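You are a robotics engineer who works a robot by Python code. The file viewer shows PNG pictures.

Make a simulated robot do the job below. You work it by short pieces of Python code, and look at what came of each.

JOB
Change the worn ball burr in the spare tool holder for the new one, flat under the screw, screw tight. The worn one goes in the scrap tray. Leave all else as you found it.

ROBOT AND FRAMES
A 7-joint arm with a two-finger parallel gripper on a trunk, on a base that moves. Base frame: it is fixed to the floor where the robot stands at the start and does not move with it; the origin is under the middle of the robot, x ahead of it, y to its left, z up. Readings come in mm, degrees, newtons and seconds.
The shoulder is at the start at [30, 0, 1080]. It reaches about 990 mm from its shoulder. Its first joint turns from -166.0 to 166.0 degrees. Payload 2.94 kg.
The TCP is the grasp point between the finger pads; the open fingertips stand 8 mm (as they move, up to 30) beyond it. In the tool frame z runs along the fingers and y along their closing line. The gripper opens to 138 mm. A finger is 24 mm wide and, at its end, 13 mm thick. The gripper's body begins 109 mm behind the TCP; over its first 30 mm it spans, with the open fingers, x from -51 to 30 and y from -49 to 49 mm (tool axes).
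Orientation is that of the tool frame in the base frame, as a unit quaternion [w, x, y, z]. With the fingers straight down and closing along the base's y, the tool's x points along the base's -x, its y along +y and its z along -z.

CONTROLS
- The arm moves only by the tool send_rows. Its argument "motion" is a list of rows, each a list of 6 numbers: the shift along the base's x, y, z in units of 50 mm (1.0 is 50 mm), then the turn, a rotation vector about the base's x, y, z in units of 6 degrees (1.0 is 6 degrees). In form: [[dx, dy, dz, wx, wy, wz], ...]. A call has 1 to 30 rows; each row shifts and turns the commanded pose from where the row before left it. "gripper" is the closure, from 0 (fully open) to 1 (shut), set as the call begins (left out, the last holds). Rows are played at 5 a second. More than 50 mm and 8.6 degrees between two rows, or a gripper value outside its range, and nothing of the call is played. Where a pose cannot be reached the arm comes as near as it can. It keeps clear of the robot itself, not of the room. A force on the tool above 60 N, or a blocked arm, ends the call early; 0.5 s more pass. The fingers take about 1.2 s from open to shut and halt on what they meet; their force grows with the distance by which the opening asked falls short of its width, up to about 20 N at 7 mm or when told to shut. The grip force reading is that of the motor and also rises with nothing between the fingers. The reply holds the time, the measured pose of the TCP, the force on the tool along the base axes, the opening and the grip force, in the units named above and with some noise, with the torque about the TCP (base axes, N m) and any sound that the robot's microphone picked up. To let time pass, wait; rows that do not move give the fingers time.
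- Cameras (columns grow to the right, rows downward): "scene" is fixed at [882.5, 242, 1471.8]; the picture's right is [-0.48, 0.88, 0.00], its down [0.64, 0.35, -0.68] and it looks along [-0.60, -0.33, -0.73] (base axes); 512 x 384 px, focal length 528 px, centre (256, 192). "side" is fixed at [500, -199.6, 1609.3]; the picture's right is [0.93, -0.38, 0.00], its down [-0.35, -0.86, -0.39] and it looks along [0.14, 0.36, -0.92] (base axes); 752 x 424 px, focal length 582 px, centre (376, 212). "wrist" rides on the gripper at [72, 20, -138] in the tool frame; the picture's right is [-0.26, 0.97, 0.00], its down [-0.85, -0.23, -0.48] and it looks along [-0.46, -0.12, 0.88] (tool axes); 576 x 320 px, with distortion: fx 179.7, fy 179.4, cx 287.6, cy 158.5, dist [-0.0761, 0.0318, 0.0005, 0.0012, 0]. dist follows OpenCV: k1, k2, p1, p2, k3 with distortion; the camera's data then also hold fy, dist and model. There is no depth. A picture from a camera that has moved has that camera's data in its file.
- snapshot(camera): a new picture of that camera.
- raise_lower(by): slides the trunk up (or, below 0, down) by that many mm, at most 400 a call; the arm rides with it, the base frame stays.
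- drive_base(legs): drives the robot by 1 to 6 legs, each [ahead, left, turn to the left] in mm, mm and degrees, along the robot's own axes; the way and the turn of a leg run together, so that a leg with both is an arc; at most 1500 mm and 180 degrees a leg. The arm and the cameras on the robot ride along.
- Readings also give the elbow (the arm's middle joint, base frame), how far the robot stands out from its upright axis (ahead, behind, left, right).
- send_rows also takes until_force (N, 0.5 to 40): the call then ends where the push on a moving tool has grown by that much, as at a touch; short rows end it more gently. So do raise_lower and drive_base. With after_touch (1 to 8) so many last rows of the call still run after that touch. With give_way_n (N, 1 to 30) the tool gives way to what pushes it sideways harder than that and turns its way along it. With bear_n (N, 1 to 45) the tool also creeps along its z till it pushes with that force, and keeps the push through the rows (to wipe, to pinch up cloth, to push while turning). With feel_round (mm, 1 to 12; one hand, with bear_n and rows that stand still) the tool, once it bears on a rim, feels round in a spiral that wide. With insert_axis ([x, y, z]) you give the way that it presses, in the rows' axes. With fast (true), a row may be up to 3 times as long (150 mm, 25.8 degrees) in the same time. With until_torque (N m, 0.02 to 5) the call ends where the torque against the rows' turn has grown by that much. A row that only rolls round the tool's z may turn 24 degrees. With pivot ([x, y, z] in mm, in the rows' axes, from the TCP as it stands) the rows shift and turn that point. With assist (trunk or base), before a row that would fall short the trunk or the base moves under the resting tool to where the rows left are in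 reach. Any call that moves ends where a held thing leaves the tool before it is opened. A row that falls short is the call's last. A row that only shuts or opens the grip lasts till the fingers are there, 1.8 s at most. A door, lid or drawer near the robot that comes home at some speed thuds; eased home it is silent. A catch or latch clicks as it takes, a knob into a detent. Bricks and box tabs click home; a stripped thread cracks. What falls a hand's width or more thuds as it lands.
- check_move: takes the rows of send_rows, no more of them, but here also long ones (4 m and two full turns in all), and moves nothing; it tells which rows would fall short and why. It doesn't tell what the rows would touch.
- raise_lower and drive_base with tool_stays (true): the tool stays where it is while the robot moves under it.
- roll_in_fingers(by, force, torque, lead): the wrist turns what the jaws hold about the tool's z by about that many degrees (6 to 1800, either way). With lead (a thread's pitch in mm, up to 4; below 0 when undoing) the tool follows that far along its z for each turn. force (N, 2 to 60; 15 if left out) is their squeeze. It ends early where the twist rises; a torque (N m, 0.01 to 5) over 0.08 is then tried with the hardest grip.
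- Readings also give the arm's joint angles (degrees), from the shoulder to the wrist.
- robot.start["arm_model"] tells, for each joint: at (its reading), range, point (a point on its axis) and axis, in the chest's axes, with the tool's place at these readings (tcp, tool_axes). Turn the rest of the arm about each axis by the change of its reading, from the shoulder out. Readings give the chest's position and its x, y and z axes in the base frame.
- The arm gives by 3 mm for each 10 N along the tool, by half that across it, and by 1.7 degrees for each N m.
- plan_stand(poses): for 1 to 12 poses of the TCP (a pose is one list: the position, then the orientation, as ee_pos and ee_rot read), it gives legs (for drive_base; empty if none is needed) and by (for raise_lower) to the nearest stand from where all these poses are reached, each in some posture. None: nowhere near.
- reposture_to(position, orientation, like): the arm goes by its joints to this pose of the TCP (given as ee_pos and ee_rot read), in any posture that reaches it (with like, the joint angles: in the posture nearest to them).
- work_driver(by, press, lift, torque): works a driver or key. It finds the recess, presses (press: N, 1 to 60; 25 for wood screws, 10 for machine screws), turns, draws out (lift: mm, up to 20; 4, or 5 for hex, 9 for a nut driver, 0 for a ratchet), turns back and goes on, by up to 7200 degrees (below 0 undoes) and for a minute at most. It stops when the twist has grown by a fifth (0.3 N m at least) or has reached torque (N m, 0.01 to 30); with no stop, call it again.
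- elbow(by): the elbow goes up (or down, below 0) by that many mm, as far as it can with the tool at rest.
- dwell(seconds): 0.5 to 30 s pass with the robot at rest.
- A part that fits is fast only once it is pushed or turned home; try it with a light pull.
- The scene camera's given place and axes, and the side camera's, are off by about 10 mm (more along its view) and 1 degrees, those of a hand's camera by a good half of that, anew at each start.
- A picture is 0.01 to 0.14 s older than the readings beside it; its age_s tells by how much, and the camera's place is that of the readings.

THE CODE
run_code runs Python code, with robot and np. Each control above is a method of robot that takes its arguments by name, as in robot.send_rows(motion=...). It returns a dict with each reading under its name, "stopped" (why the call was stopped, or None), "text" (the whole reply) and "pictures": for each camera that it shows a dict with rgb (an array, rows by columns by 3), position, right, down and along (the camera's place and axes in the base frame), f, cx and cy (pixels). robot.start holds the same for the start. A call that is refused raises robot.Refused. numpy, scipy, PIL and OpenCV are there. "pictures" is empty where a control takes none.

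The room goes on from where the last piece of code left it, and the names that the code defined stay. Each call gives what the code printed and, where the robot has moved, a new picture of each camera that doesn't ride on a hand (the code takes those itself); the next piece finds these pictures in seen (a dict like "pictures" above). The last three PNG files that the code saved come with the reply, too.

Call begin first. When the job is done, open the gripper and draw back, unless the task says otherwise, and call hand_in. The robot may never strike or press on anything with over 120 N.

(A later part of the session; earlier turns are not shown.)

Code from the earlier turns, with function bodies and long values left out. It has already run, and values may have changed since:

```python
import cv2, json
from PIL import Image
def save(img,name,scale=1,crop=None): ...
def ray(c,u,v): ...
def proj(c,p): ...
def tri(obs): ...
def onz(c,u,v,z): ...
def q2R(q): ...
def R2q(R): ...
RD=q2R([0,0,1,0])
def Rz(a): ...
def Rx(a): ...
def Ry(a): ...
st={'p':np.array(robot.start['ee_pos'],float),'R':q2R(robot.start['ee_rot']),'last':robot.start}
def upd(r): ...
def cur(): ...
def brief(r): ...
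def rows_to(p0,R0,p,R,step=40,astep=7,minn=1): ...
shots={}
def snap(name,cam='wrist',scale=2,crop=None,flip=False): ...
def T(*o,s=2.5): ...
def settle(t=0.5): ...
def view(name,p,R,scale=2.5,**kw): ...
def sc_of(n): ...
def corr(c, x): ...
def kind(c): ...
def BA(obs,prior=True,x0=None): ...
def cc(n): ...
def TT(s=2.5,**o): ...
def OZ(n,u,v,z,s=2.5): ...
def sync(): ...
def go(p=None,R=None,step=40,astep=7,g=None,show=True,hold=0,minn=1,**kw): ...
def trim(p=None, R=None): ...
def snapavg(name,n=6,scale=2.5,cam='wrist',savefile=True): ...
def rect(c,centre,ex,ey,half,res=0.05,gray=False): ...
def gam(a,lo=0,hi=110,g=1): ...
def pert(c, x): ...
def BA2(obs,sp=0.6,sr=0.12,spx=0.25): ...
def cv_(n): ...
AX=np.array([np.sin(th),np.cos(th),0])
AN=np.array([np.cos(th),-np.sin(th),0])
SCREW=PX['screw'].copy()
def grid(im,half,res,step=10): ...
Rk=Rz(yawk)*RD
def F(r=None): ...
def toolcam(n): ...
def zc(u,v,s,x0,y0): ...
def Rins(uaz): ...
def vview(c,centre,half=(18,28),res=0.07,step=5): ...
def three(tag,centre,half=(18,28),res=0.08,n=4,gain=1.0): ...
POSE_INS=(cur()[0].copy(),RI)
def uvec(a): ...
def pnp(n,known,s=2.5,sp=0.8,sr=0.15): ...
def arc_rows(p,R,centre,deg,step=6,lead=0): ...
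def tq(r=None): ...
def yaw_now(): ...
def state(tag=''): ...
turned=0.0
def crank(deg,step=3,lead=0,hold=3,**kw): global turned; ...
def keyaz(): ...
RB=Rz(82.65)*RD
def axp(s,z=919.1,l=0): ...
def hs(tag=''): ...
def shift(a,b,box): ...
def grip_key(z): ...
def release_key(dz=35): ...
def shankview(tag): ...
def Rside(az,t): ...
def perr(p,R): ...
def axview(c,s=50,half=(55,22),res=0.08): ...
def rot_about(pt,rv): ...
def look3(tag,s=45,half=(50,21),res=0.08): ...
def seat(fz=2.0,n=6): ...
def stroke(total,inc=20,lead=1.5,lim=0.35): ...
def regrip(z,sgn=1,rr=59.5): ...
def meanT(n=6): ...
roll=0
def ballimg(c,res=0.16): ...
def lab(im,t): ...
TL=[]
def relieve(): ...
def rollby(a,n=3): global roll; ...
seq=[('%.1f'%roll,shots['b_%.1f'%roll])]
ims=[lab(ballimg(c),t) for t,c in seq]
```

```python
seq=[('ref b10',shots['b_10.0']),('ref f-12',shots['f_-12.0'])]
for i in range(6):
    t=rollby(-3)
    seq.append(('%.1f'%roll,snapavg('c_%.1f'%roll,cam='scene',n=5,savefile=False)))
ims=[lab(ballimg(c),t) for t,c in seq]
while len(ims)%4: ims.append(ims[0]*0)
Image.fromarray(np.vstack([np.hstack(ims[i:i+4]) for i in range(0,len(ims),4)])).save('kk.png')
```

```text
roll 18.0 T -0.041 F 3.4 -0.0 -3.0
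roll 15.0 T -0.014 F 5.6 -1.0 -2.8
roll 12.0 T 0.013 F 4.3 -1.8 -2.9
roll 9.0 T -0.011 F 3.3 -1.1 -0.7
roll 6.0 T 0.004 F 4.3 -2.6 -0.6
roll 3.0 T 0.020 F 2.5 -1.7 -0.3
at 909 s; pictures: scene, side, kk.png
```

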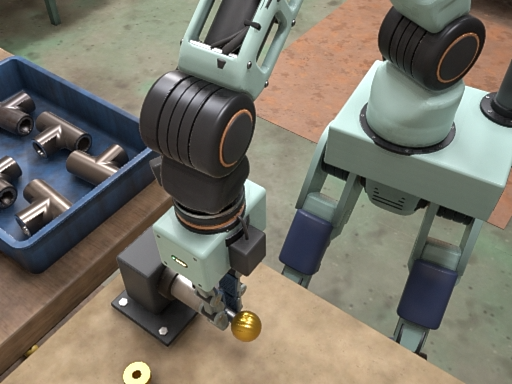

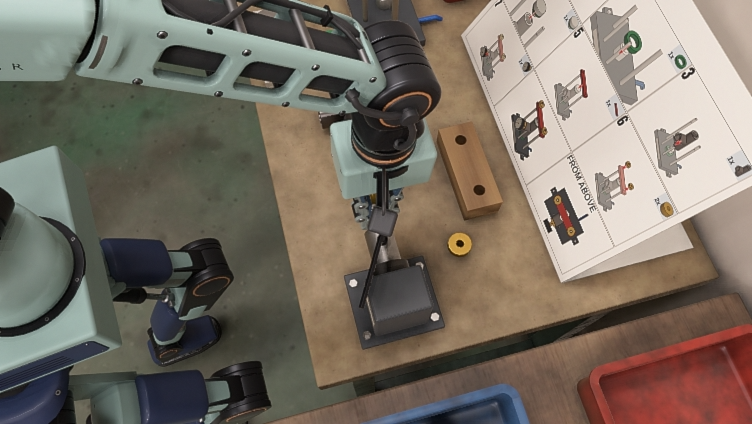

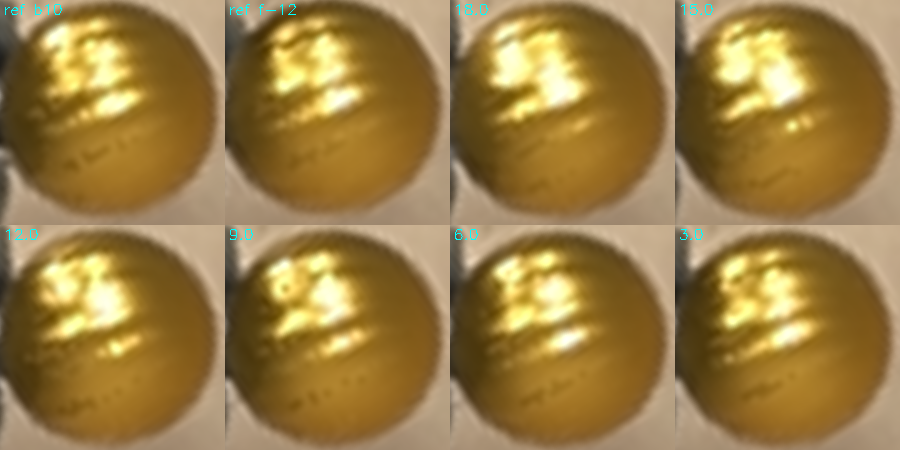

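```python
for i in range(4):
    if F()@AX>6: break
    go(st['p']-AX*1.0+AN*np.clip((F()@AN)/4,-.5,.5),hold=4,show=False);hs()
go(st['p']+AX*1.5,hold=4,show=False);hs()
go(g=0.87,hold=3,show=False);hs()
go(g=0.8,hold=3,show=False);hs()
sync()
r=go(st['p']+[0,0,45],step=4,until_force=3,show=False)
go(axp(40,1040),RB,step=12,show=False)
go(axp(30,1040),Rz(10)*RD,step=20,show=False)
go([570,20,1045],Rz(-60)*RD,step=20,show=False)
KA=-128.5;pc=SCREW+uvec(KA)*66
view('x1',[pc[0],pc[1],1028],Rz(KA)*RD,step=15)
snapavg('x1scene',cam='scene',n=5,savefile=False);snapavg('x1side',cam='side',n=5,savefile=False)
ims=[np.hstack([axview(cc(n),55,(45,22),0.13)[0] for n in pair]) for pair in [('scene0','side0'),('x1scene','x1side')]]
Image.fromarray(np.vstack(ims)).save('r1.png')
```

```text
s 40.2 l 2.5 z 941.6 | Fa 5.0 Fl -1.2 Fz -2.8 | Ta 0.01 Tl 0.06 Tz -0.07 | open 13.9 gf 19.9
 s 40.2 l 2.4 z 941.5 | Fa 7.8 Fl -0.5 Fz -2.9 | Ta 0.02 Tl 0.16 Tz -0.03 | open 13.9 gf 19.6
 s 40.3 l 2.5 z 941.4 | Fa 5.1 Fl -0.8 Fz -3.1 | Ta 0.00 Tl 0.09 Tz -0.06 | open 13.9 gf 19.4
 s 39.2 l 3.5 z 939.7 | Fa 0.1 Fl 0.1 Fz 0.0 | Ta 0.03 Tl 0.02 Tz 0.02 | open 17.9 gf 0.0
 s 39.4 l 3.2 z 939.8 | Fa 0.1 Fl 0.1 Fz 0.1 | Ta -0.02 Tl -0.02 Tz 0.03 | open 27.2 gf 0.0
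x1 [552.3, -26.0, 1029.8] [-0.003, 0.9, 0.435, 0.002] [22.3, 8.8, -3.5, 109.1, 1.0, 62.2, 101.9]
at 928 s; pictures: scene, side, x1.png, r1.png
```

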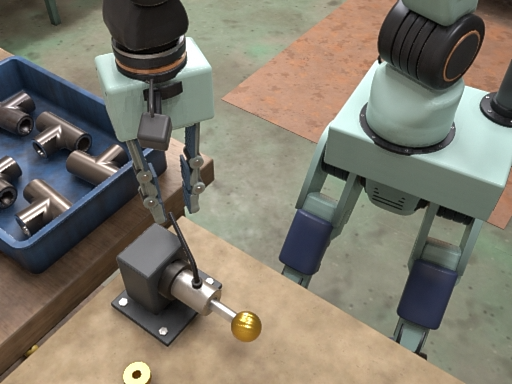

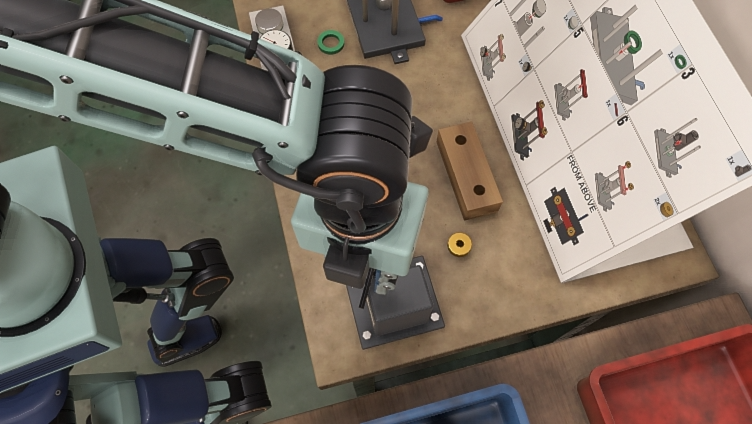

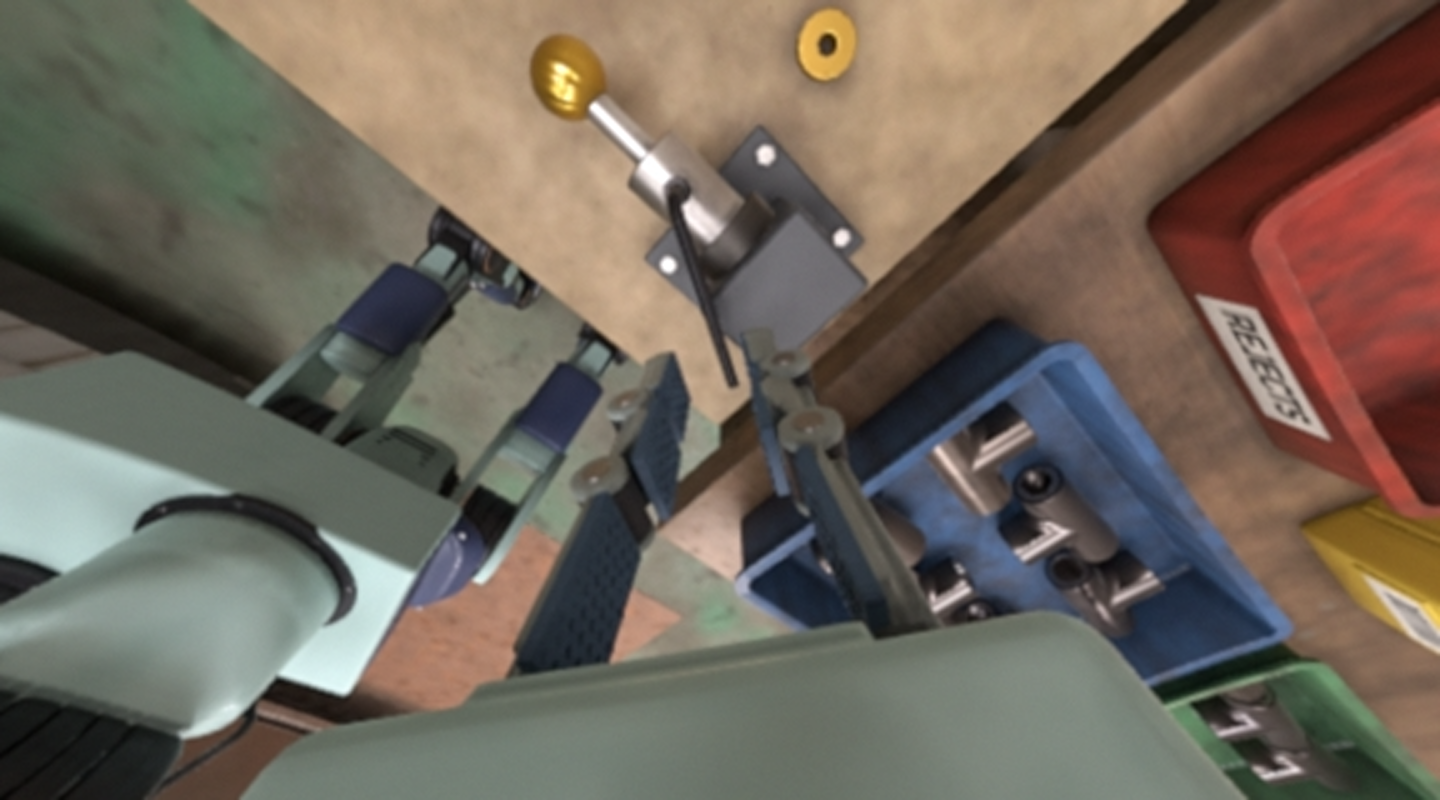

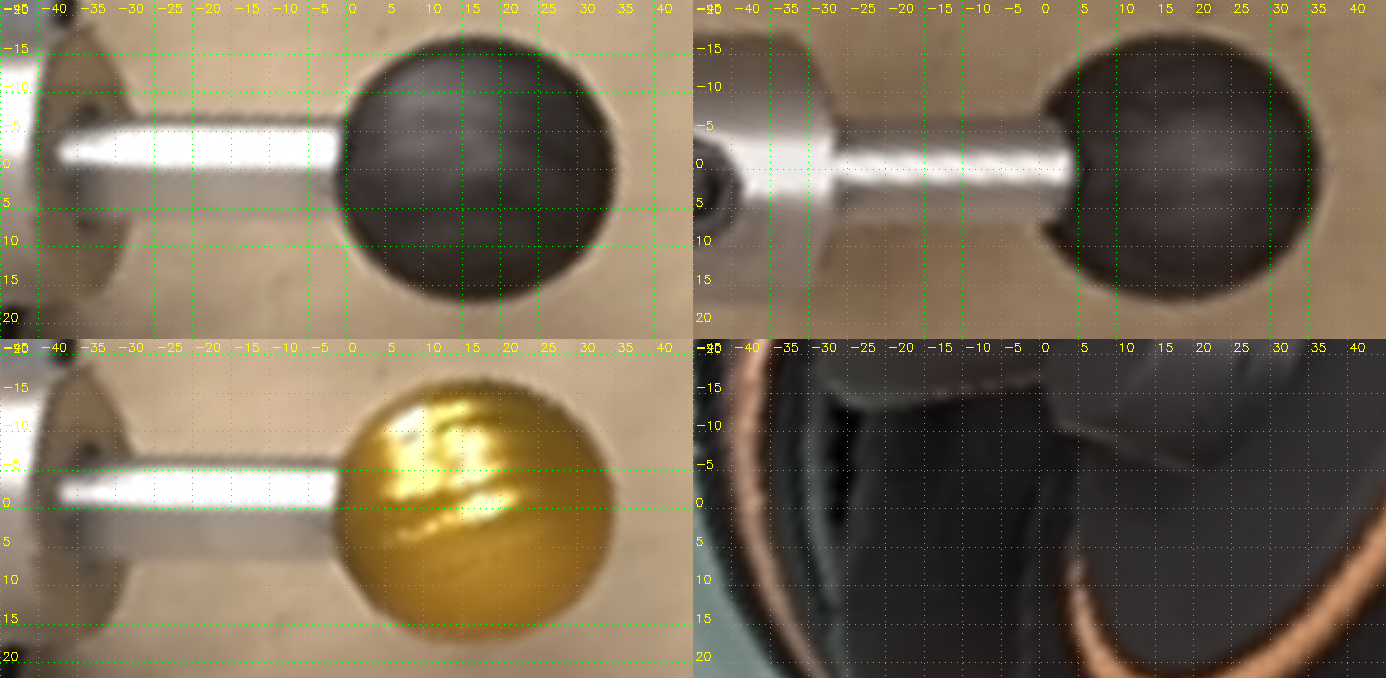

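```python
sync()
pc=SCREW+uvec(-128.3)*66
go([pc[0],pc[1],st['p'][2]],Rz(-128.3)*RD,show=False)
ok=grip_key(991)
if ok:
    seat(1.5,4)
    for i in range(10):
        r=crank(-1.5,1.5,lead=0,hold=3);state('%.1f'%turned)
        if tq()>1.08 or r['stopped'] or np.linalg.norm(F())>22: break
    snapavg('x2scene',cam='scene',n=3,savefile=False)
    for i in range(6):
        r=crank(2,2,lead=0,hold=3);state('%.1f'%turned)
        if tq()<0.4: break
    release_key(38);settle()
    snapavg('x3scene',cam='scene',n=4,savefile=False)
    save(np.hstack([shots[n]['rgb'][200:300,160:215] for n in ['m1scene','q8scene','x2scene','x3scene']]),'ms.png',6.5)
```

```text
grip az -128.7 yaw -128.5 r 66.2 z 991.2 | Fr -0.3 Ft 0.8 Fz 0.4 | Tr 0.03 Tt 0.04 Tz -0.08 | tq -0.03 | open 6.2 gf 18.6 J7 103
seat az -128.7 yaw -128.4 r 66.3 z 990.9 | Fr 0.4 Ft 0.7 Fz 2.2 | Tr 0.08 Tt 0.11 Tz -0.02 | tq 0.03 | open 6.2 gf 19.1 J7 103
-4.7 az -129.8 yaw -129.7 r 66.7 z 990.9 | Fr 1.6 Ft 1.7 Fz 3.3 | Tr 0.01 Tt -0.02 Tz 0.07 | tq 0.19 | open 6.2 gf 18.5 J7 104
-6.2 az -130.8 yaw -131.1 r 65.7 z 991.3 | Fr 1.6 Ft 2.4 Fz 2.4 | Tr 0.10 Tt -0.10 Tz 0.27 | tq 0.42 | open 6.2 gf 18.8 J7 106
-7.7 az -131.2 yaw -132.4 r 65.1 z 991.0 | Fr 1.0 Ft 3.9 Fz 2.9 | Tr 0.08 Tt -0.25 Tz 0.28 | tq 0.54 | open 6.2 gf 19.2 J7 108
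-9.2 az -132.3 yaw -133.6 r 65.5 z 992.0 | Fr 0.9 Ft 3.8 Fz 3.0 | Tr 0.11 Tt -0.28 Tz 0.38 | tq 0.63 | open 6.6 gf 18.9 J7 109
-10.7 az -133.1 yaw -135.1 r 65.6 z 992.2 | Fr 0.1 Ft 5.5 Fz 3.3 | Tr 0.13 Tt -0.25 Tz 0.45 | tq 0.81 | open 6.6 gf 18.9 J7 111
-12.2 az -133.9 yaw -136.6 r 65.7 z 993.7 | Fr -0.2 Ft 5.7 Fz 4.6 | Tr 0.13 Tt -0.10 Tz 0.47 | tq 0.84 | open 6.7 gf 19.3 J7 112
-13.7 az -135.5 yaw -137.9 r 65.3 z 994.0 | Fr 1.0 Ft 7.9 Fz 6.5 | Tr 0.19 Tt -0.10 Tz 0.49 | tq 1.00 | open 7.2 gf 19.6 J7 114
-15.2 az -135.5 yaw -139.5 r 64.2 z 992.8 | Fr -0.3 Ft 11.7 Fz 5.7 | Tr 0.23 Tt -0.15 Tz 0.49 | tq 1.24 | open 7.6 gf 19.9 J7 115
-13.2 az -134.8 yaw -137.5 r 64.2 z 992.7 | Fr 0.3 Ft 8.8 Fz 6.0 | Tr 0.19 Tt -0.15 Tz 0.47 | tq 1.03 | open 6.7 gf 19.8 J7 113
-11.2 az -134.0 yaw -135.6 r 65.6 z 993.9 | Fr 0.1 Ft 6.0 Fz 5.5 | Tr 0.14 Tt 0.07 Tz 0.33 | tq 0.72 | open 6.6 gf 19.6 J7 111
-9.2 az -134.1 yaw -134.1 r 65.4 z 992.9 | Fr -0.2 Ft 2.8 Fz 6.0 | Tr 0.07 Tt 0.17 Tz 0.23 | tq 0.42 | open 5.9 gf 19.3 J7 108
-7.2 az -132.1 yaw -132.5 r 65.4 z 993.0 | Fr 0.9 Ft 1.2 Fz 6.0 | Tr 0.02 Tt 0.15 Tz 0.09 | tq 0.17 | open 5.9 gf 19.4 J7 107
at 951 s; pictures: scene, side, ms.png
```

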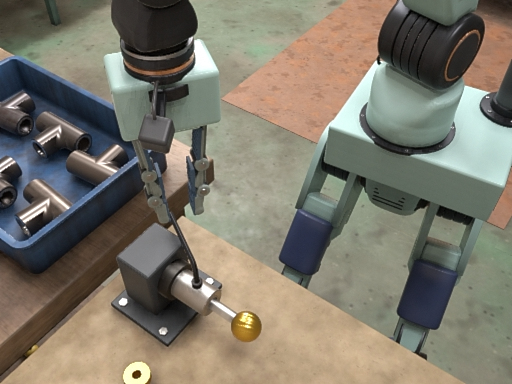

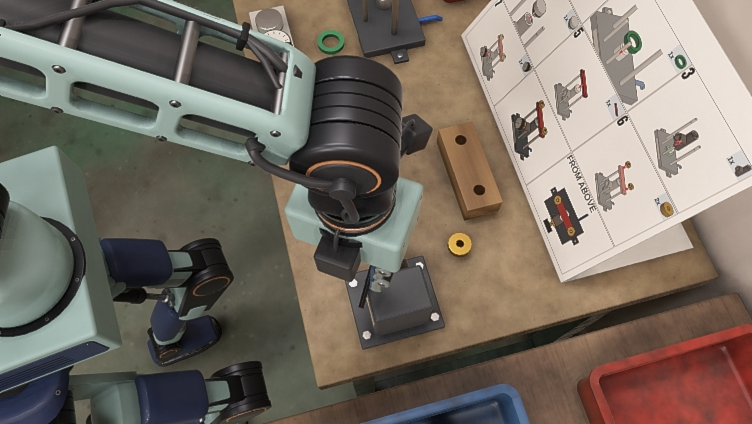

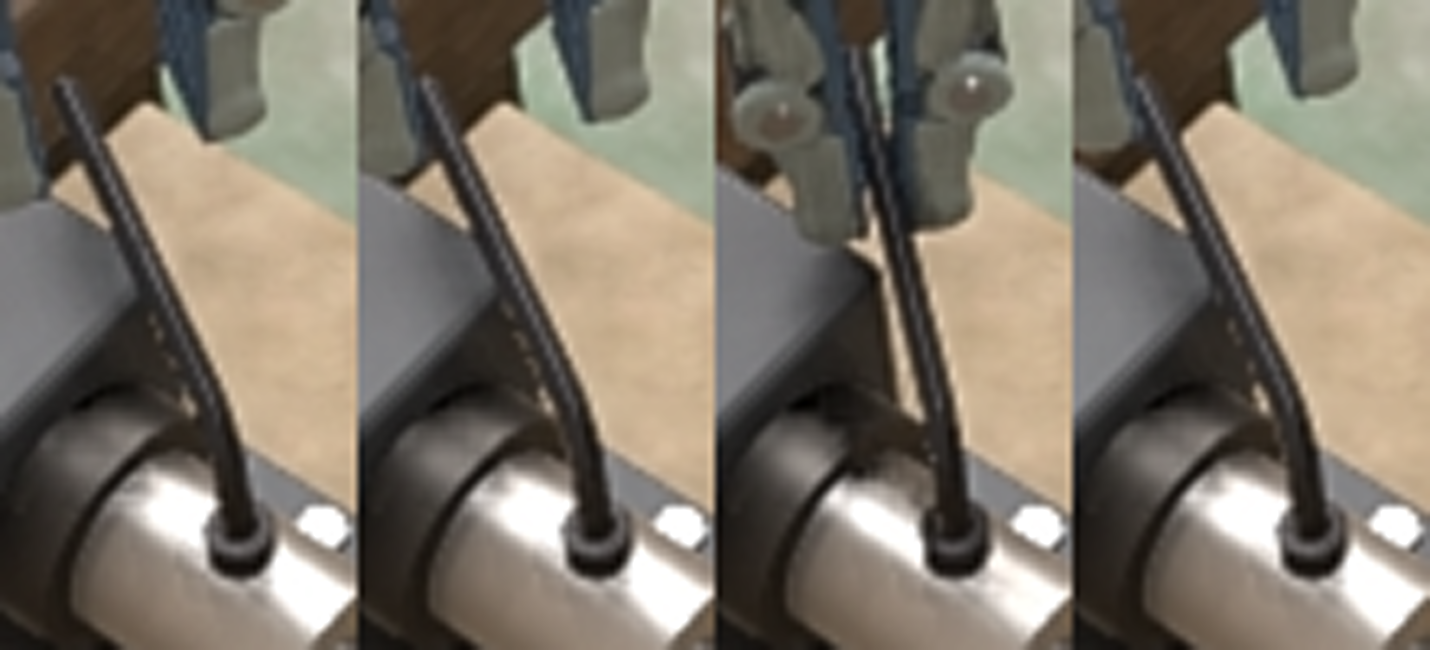

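```python
sync()
go([575,20,1075],Rz(-125)*RD,step=20,show=False)
go([610,120,1085],Rz(-110)*RD,step=20,show=False)
r=upd(robot.drive_base(legs=[[-140,72,0]],tool_stays=True));sync();print(r['robot x, y, heading'],r['stopped'],r['ee_pos'],r['joint angles'])
RI2=Rins(-128.0);zt=RI2.apply([0,0,1])
pgk=SCREW+[0,0,0]-RI2.apply([32.0,0,25.0]);pgk[2]=974.5
print(pgk,POSE_INS[0])
pre=pgk-zt*25
print(robot.check_move(motion=rows_to(st['p'],st['R'],pre+[0,0,70],RI2,25,5)+[[0,0,-1.4,0,0,0]]+rows_to(pre,RI2,pgk,RI2))['text'])
```

```text
[4.9, 222.7, 0.4] None [610.0, 123.0, 1084.4] [11.3, 34.2, 2.3, 62.3, -1.3, 83.9, 100.7]
[555.39  18.21 974.5 ] [556.1  15.8 975.1]
every row is in reach
at 958 s; pictures: scene, side
```

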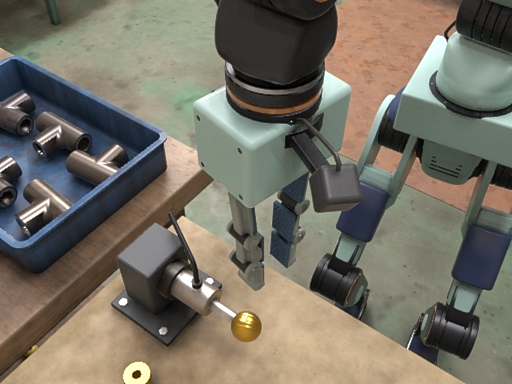

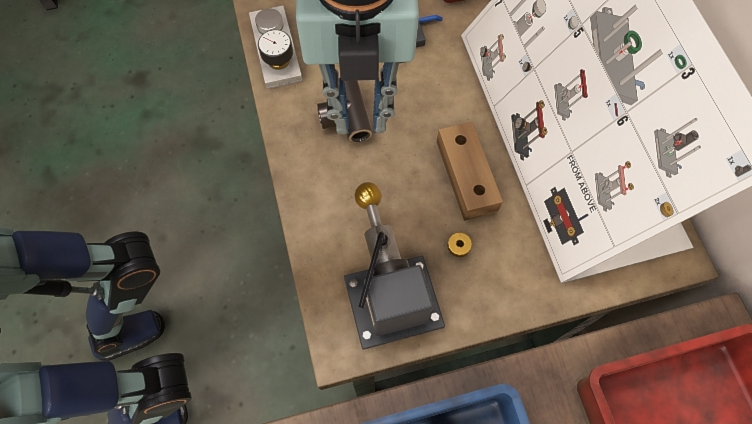

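```python
pgk=POSE_INS[0]+zt*1.5+[-0.4,0.3,-0.5]
pre=pgk-zt*25
r=go(pre+[0,0,70],RI2,step=20,astep=4,g=0.83);print(r['joint angles'])
sync()
r=go(pre+[0,0,2],RI2,step=6,until_force=3);settle()
snapavg('y1',n=3)
r=go(pgk-zt*8+[0,0,0.5],RI2,step=3,until_force=3);settle();print(perr(st['p'],RI2))
snapavg('y2',n=3,savefile=False);snapavg('y2scene',cam='scene',n=3,savefile=False)
save(gam(np.hstack([shots[n]['rgbf'][90:210,225:315] for n in ['i8','y2']]),0,255,0.7),'kk.png',6)
```

```text
t 964.0 pos [535.0, 32.1, 1045.7] rot [0.637, 0.637, 0.308, 0.307] F [-0.3, -0.6, -0.6] T [-0.02, 0.01, 0.01] open 23.2 gf 0.0 stop None
[-54.1, 55.7, -64.6, 143.4, 33.0, -55.8, 126.6]
t 967.1 pos [536.5, 31.1, 975.2] rot [0.635, 0.635, 0.312, 0.31] F [0.1, 0.3, 0.9] T [0.02, 0.01, 0.02] open 23.2 gf 0.1 stop None
t 969.3 pos [552.0, 20.4, 975.4] rot [0.635, 0.635, 0.312, 0.31] F [-0.5, -0.4, -0.3] T [-0.01, 0.0, 0.0] open 23.2 gf 0.0 stop None
(array([1.32, 0.2 , 0.4 ]), array([-0.07,  0.15,  0.19]))
at 970 s; pictures: scene, side, y1.png, kk.png
```

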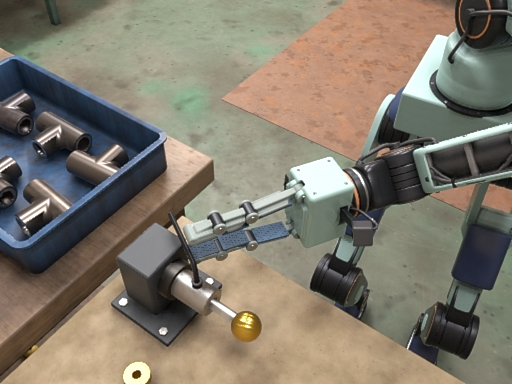

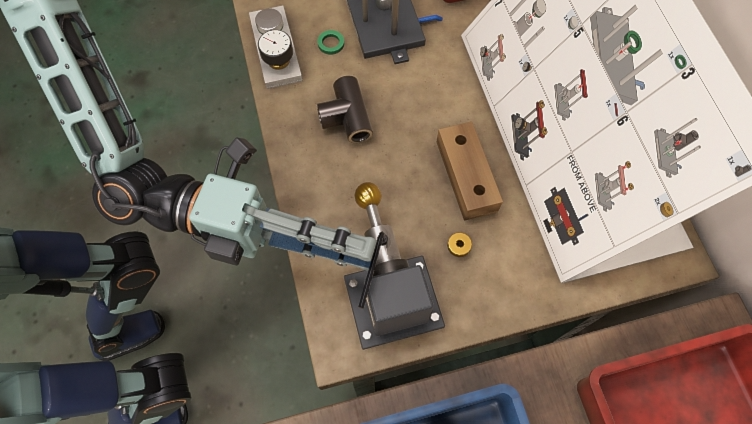

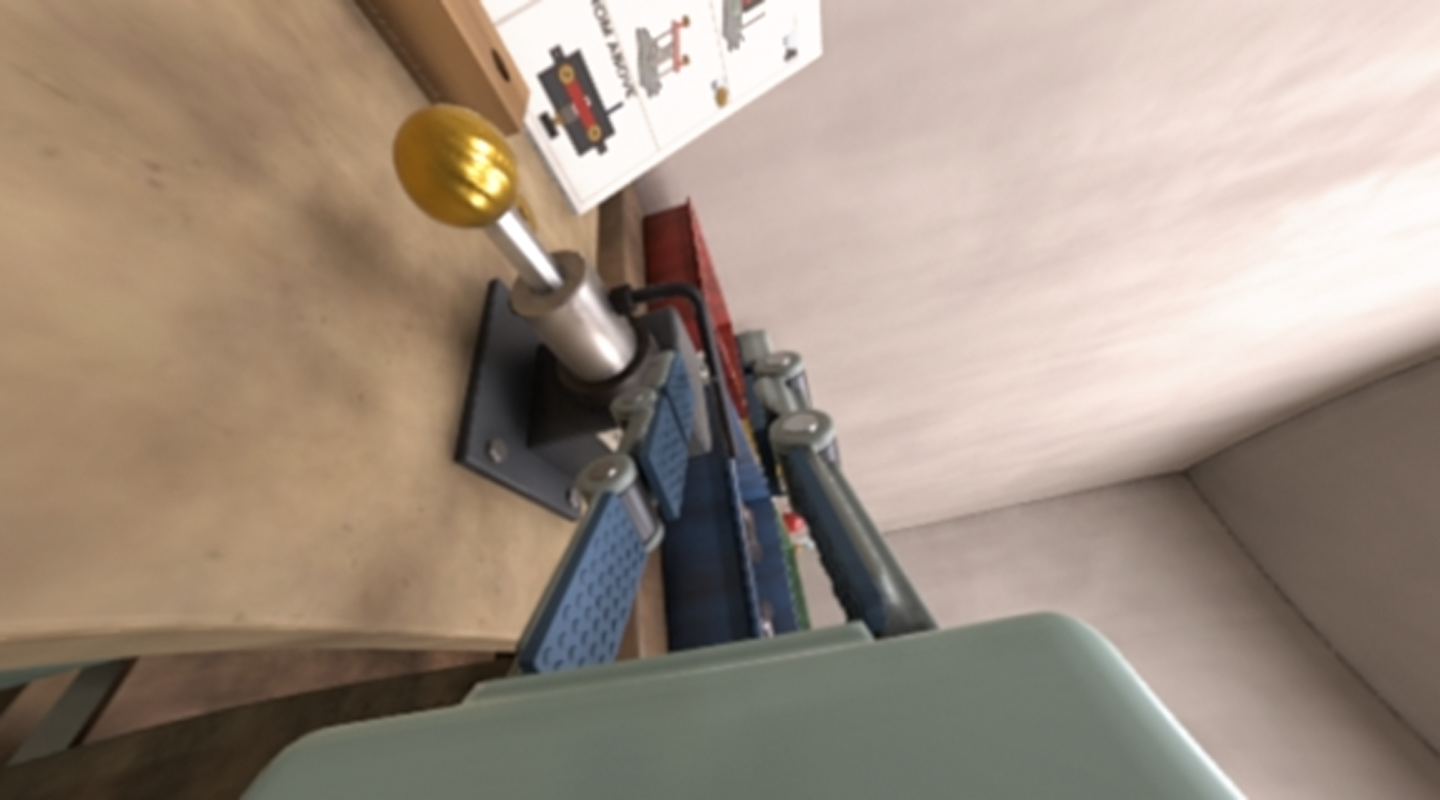

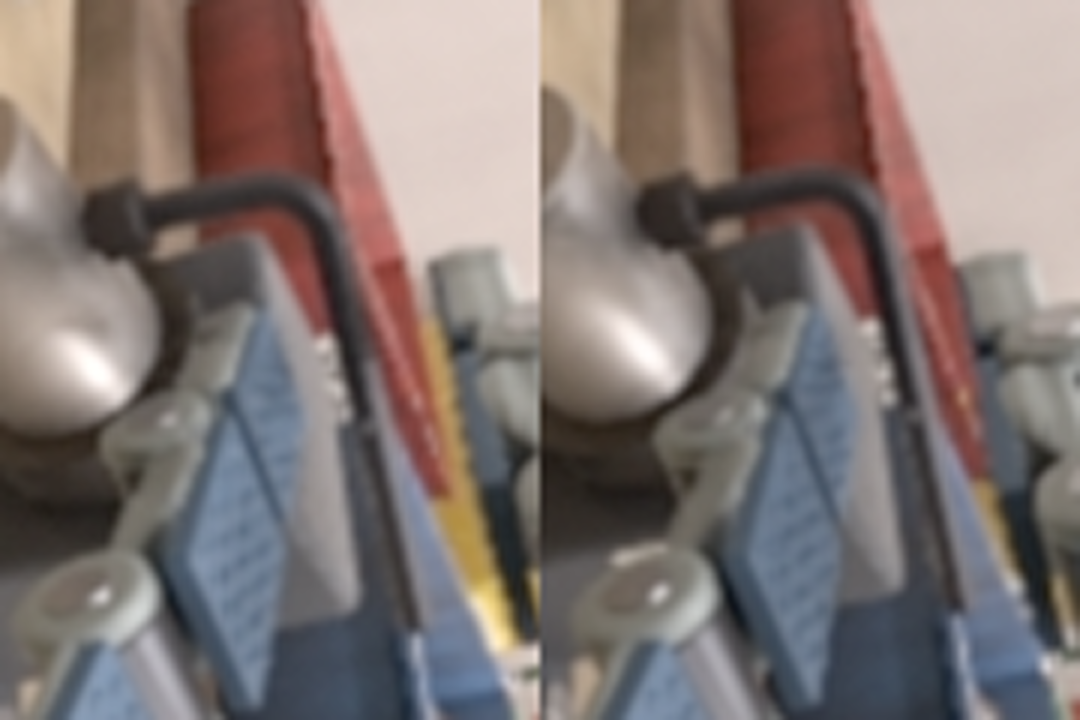

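```python
r=go(st['p']+zt*7.2+[0,0,-0.5],RI2,step=2,until_force=3);settle();print(cur()[0]-POSE_INS[0],(cur()[0]-POSE_INS[0])@zt)
snapavg('y3scene',cam='scene',n=3,savefile=False);snapavg('y3side',cam='side',n=3,savefile=False)
r=go(g=0.92,hold=3,show=False);print(F(),r['opening'])
r=go(g=1.0,hold=4);print(F())
snapavg('y4',n=3,savefile=False);snapavg('y4scene',cam='scene',n=3,savefile=False);snapavg('y4side',cam='side',n=3,savefile=False)
save(gam(np.hstack([shots[n]['rgbf'][90:190,225:315] for n in ['i5','y4']]),0,255,0.7),'kk.png',6)
save(np.hstack([shots[n]['rgb'][220:315,335:405] for n in ['i4side','y4side']]),'ms.png',8)
```

```text
t 970.9 pos [556.0, 15.5, 973.2] rot [0.635, 0.635, 0.312, 0.31] F [0.1, 0.1, -0.4] T [-0.02, 0.01, 0.0] open 23.2 gf 0.0 stop None
[-0.1  0.  -1.8] -0.07880107536069013
[0.04 0.02 0.12] 11.1
t 974.0 pos [556.5, 17.0, 975.4] rot [0.635, 0.635, 0.31, 0.313] F [1.4, 2.1, 3.0] T [0.05, -0.12, 0.05] open 7.3 gf 19.8 stop None
[0.76 1.3  2.48]
at 974 s; pictures: scene, side, kk.png, ms.png
```

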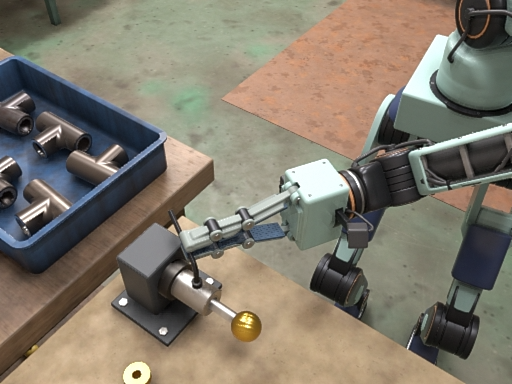

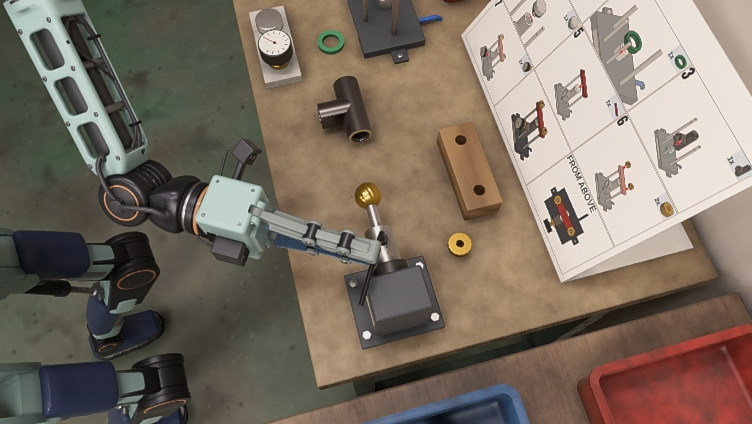

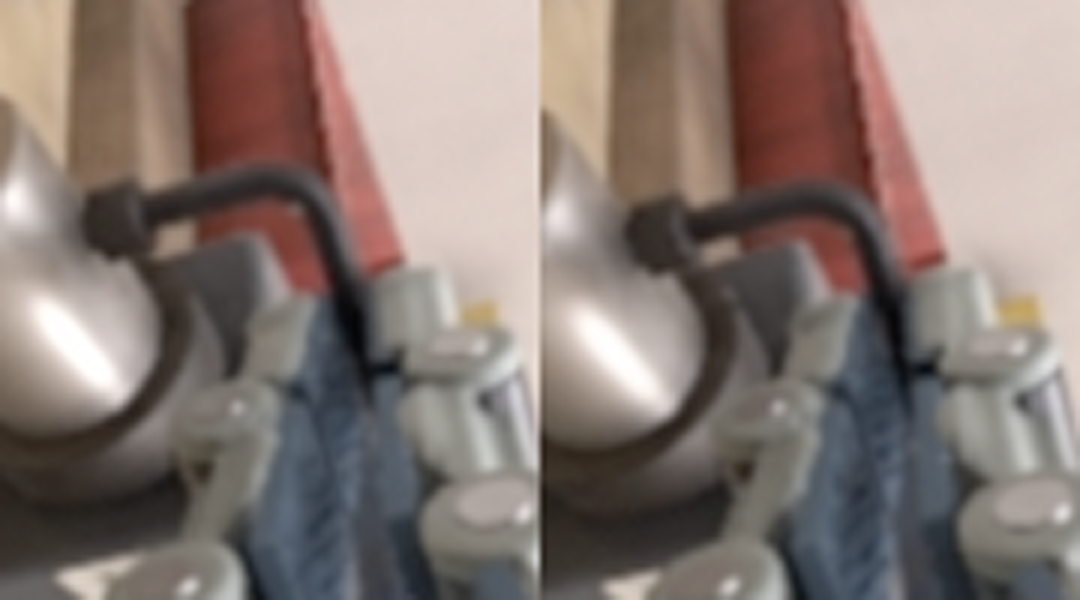

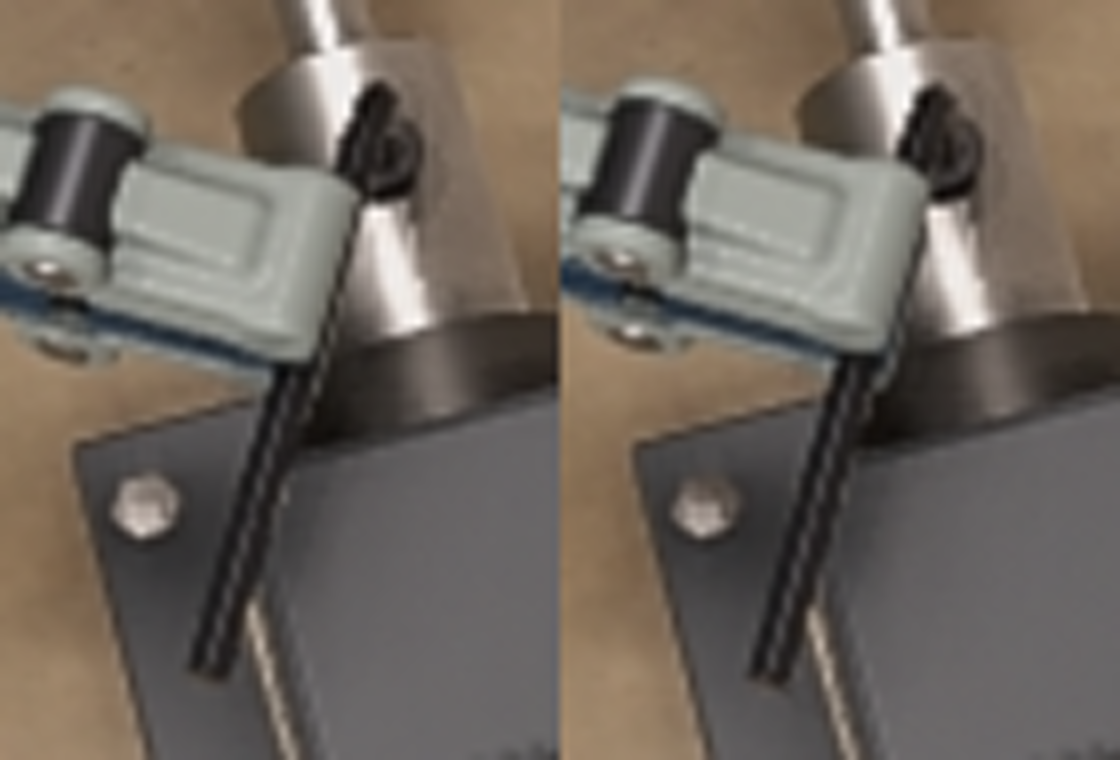

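```python
for i in range(8):
    f=F();dp=np.clip(f/4,-0.5,0.5)*(np.abs(f)>1);dp[2]=1.6
    r=go(st['p']+dp,RI2,step=0.9,hold=4,show=False);print(cur()[0],F(),r['opening'])
    if r['stopped'] or F()[2]<-6: break
snapavg('y5',n=3)
```

```text
[557.2  16.8 976.1] [ 1.91  1.41 -0.94] 7.3
[557.7  18.7 976.7] [ 1.31  2.19 -0.99] 7.3
[557.8  17.7 979. ] [ 0.28  0.32 -0.36] 7.3
[557.8  17.4 980.3] [-0.37 -0.2   0.  ] 7.3
[556.4  17.9 980.6] [ 0.25 -0.29 -0.29] 7.3
[557.9  16.9 983.1] [-0.01  0.03 -0.23] 7.3
[558.2  16.8 984.6] [ 0.11 -0.04  0.06] 7.3
[558.2  17.  987.7] [ 0.04 -0.02 -0.09] 7.3
at 984 s; pictures: scene, side, y5.png
```

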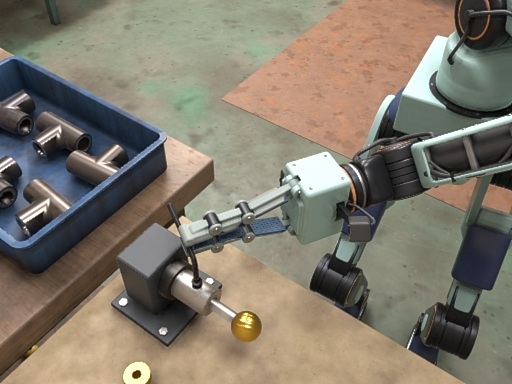

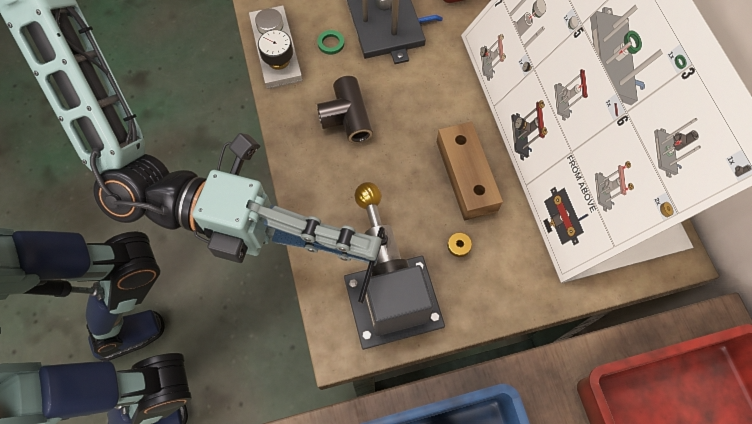

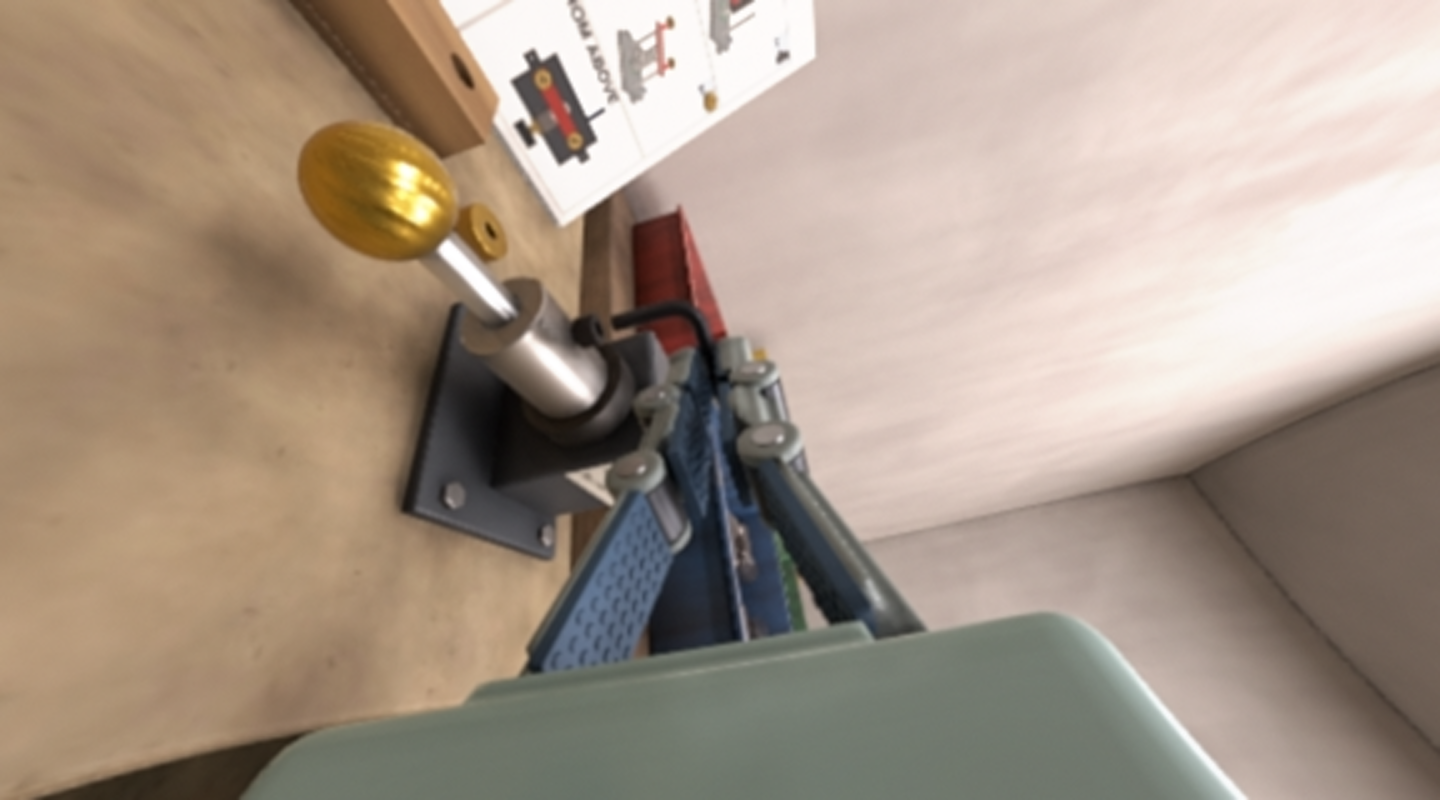

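```python
sync()
go(st['p']+[0,0,65],RI2,step=10,show=False)
r=go([620,140,1085],Rk,step=18,astep=4);print(r['joint angles'])
r=upd(robot.drive_base(legs=[[163,5,0]],tool_stays=True));sync();print(r['robot x, y, heading'],r['stopped'],r['ee_pos'],r['opening'])
r=go([640,380,1100],Rk,step=25,show=False)
r=go([615,592,1085],Rk,step=25);print(r['joint angles'])
sync()
r=go([640.2,603,940],Rk,step=15);settle()
snapavg('z1',n=2)
```

```text
t 991.3 pos [619.9, 139.5, 1083.2] rot [0.001, 0.791, 0.612, 0.001] F [0.0, 0.9, -0.1] T [-0.01, -0.03, -0.02] open 7.3 gf 20.0 stop None
[-11.0, 39.4, -37.2, 60.5, 22.6, 86.4, 83.7]
[172.9, 227.8, -0.0] None [622.1, 138.7, 1083.7] 7.3
t 999.7 pos [614.6, 590.6, 1083.4] rot [-0.002, 0.791, 0.611, 0.002] F [-0.7, -0.4, 0.1] T [0.01, -0.03, -0.02] open 7.3 gf 19.6 stop None
[-57.0, 29.3, -24.5, 73.0, 12.2, 80.0, 137.7]
t 1002.1 pos [638.9, 603.1, 941.4] rot [0.0, 0.791, 0.611, 0.001] F [-0.9, 0.1, 0.0] T [0.04, -0.01, 0.01] open 7.3 gf 19.9 stop None
at 1003 s; pictures: scene, side, z1.png
```

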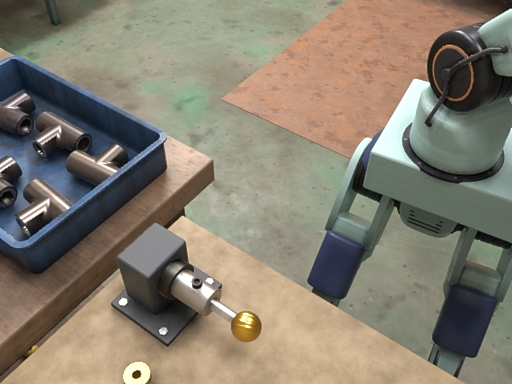

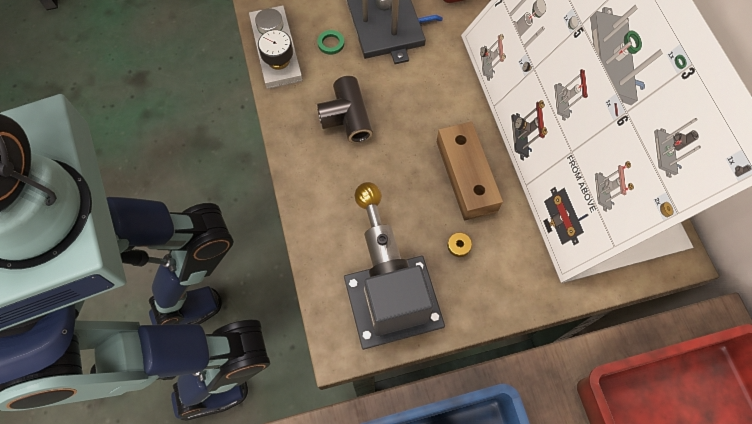

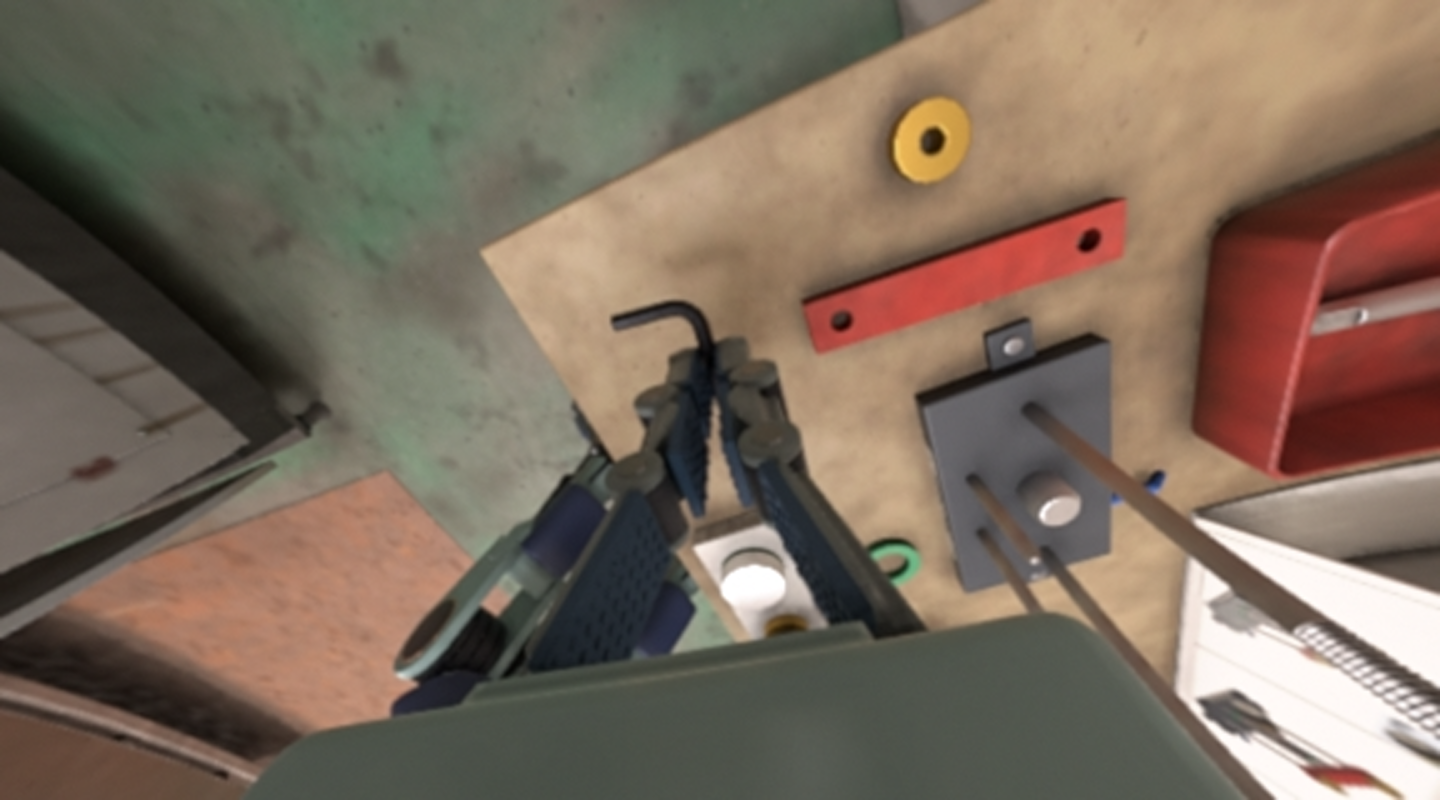

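```python
r=go([642,604,898],Rk,step=5,until_force=3,show=False)
r=go([642,604,882],Rk,step=1,until_force=3);settle()
r=go(g=0.92,hold=4,show=False);r=go(g=0.84,hold=4);settle(1)
r=go(st['p']+[0,0,42],Rk,step=4,until_force=3);settle()
snapavg('z2',n=2)
r=go([615,592,1085],Rk,step=20,show=False)
r=go([600,560,1090],Rz(-40)*RD,step=20,show=False)
r=go([570,400,1130],RD,step=25,g=0.0,hold=4);settle()
snapavg('z3',n=2)
```

```text
!! stopped in row 15: the force on the tool changed by as much as was asked; the commanded pose now lies on the row's line, as far along as the tool got []
t 1008.1 pos [642.7, 604.1, 887.3] rot [0.001, 0.791, 0.611, 0.001] F [-0.2, 1.1, 0.2] T [0.0, 0.01, 0.03] open 7.3 gf 20.3 stop stopped in row 15: the force on the tool changed by as much as was asked; the commanded pose now lies on the row's line, as far along as the tool got
t 1011.5 pos [643.4, 604.9, 888.8] rot [0.001, 0.791, 0.611, 0.001] F [0.6, 0.7, 3.8] T [0.0, 0.01, 0.02] open 21.5 gf 0.1 stop None
t 1015.1 pos [643.5, 603.7, 929.9] rot [0.001, 0.791, 0.611, 0.001] F [-0.1, 1.0, 0.0] T [-0.01, 0.01, 0.02] open 22.0 gf 0.0 stop None
t 1022.4 pos [570.5, 399.9, 1129.4] rot [0.003, 0.002, 1.0, -0.002] F [0.3, -0.8, -0.5] T [0.02, -0.01, -0.01] open 137.9 gf 0.1 stop None
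at 1023 s; pictures: scene, side, z2.png, z3.png
```

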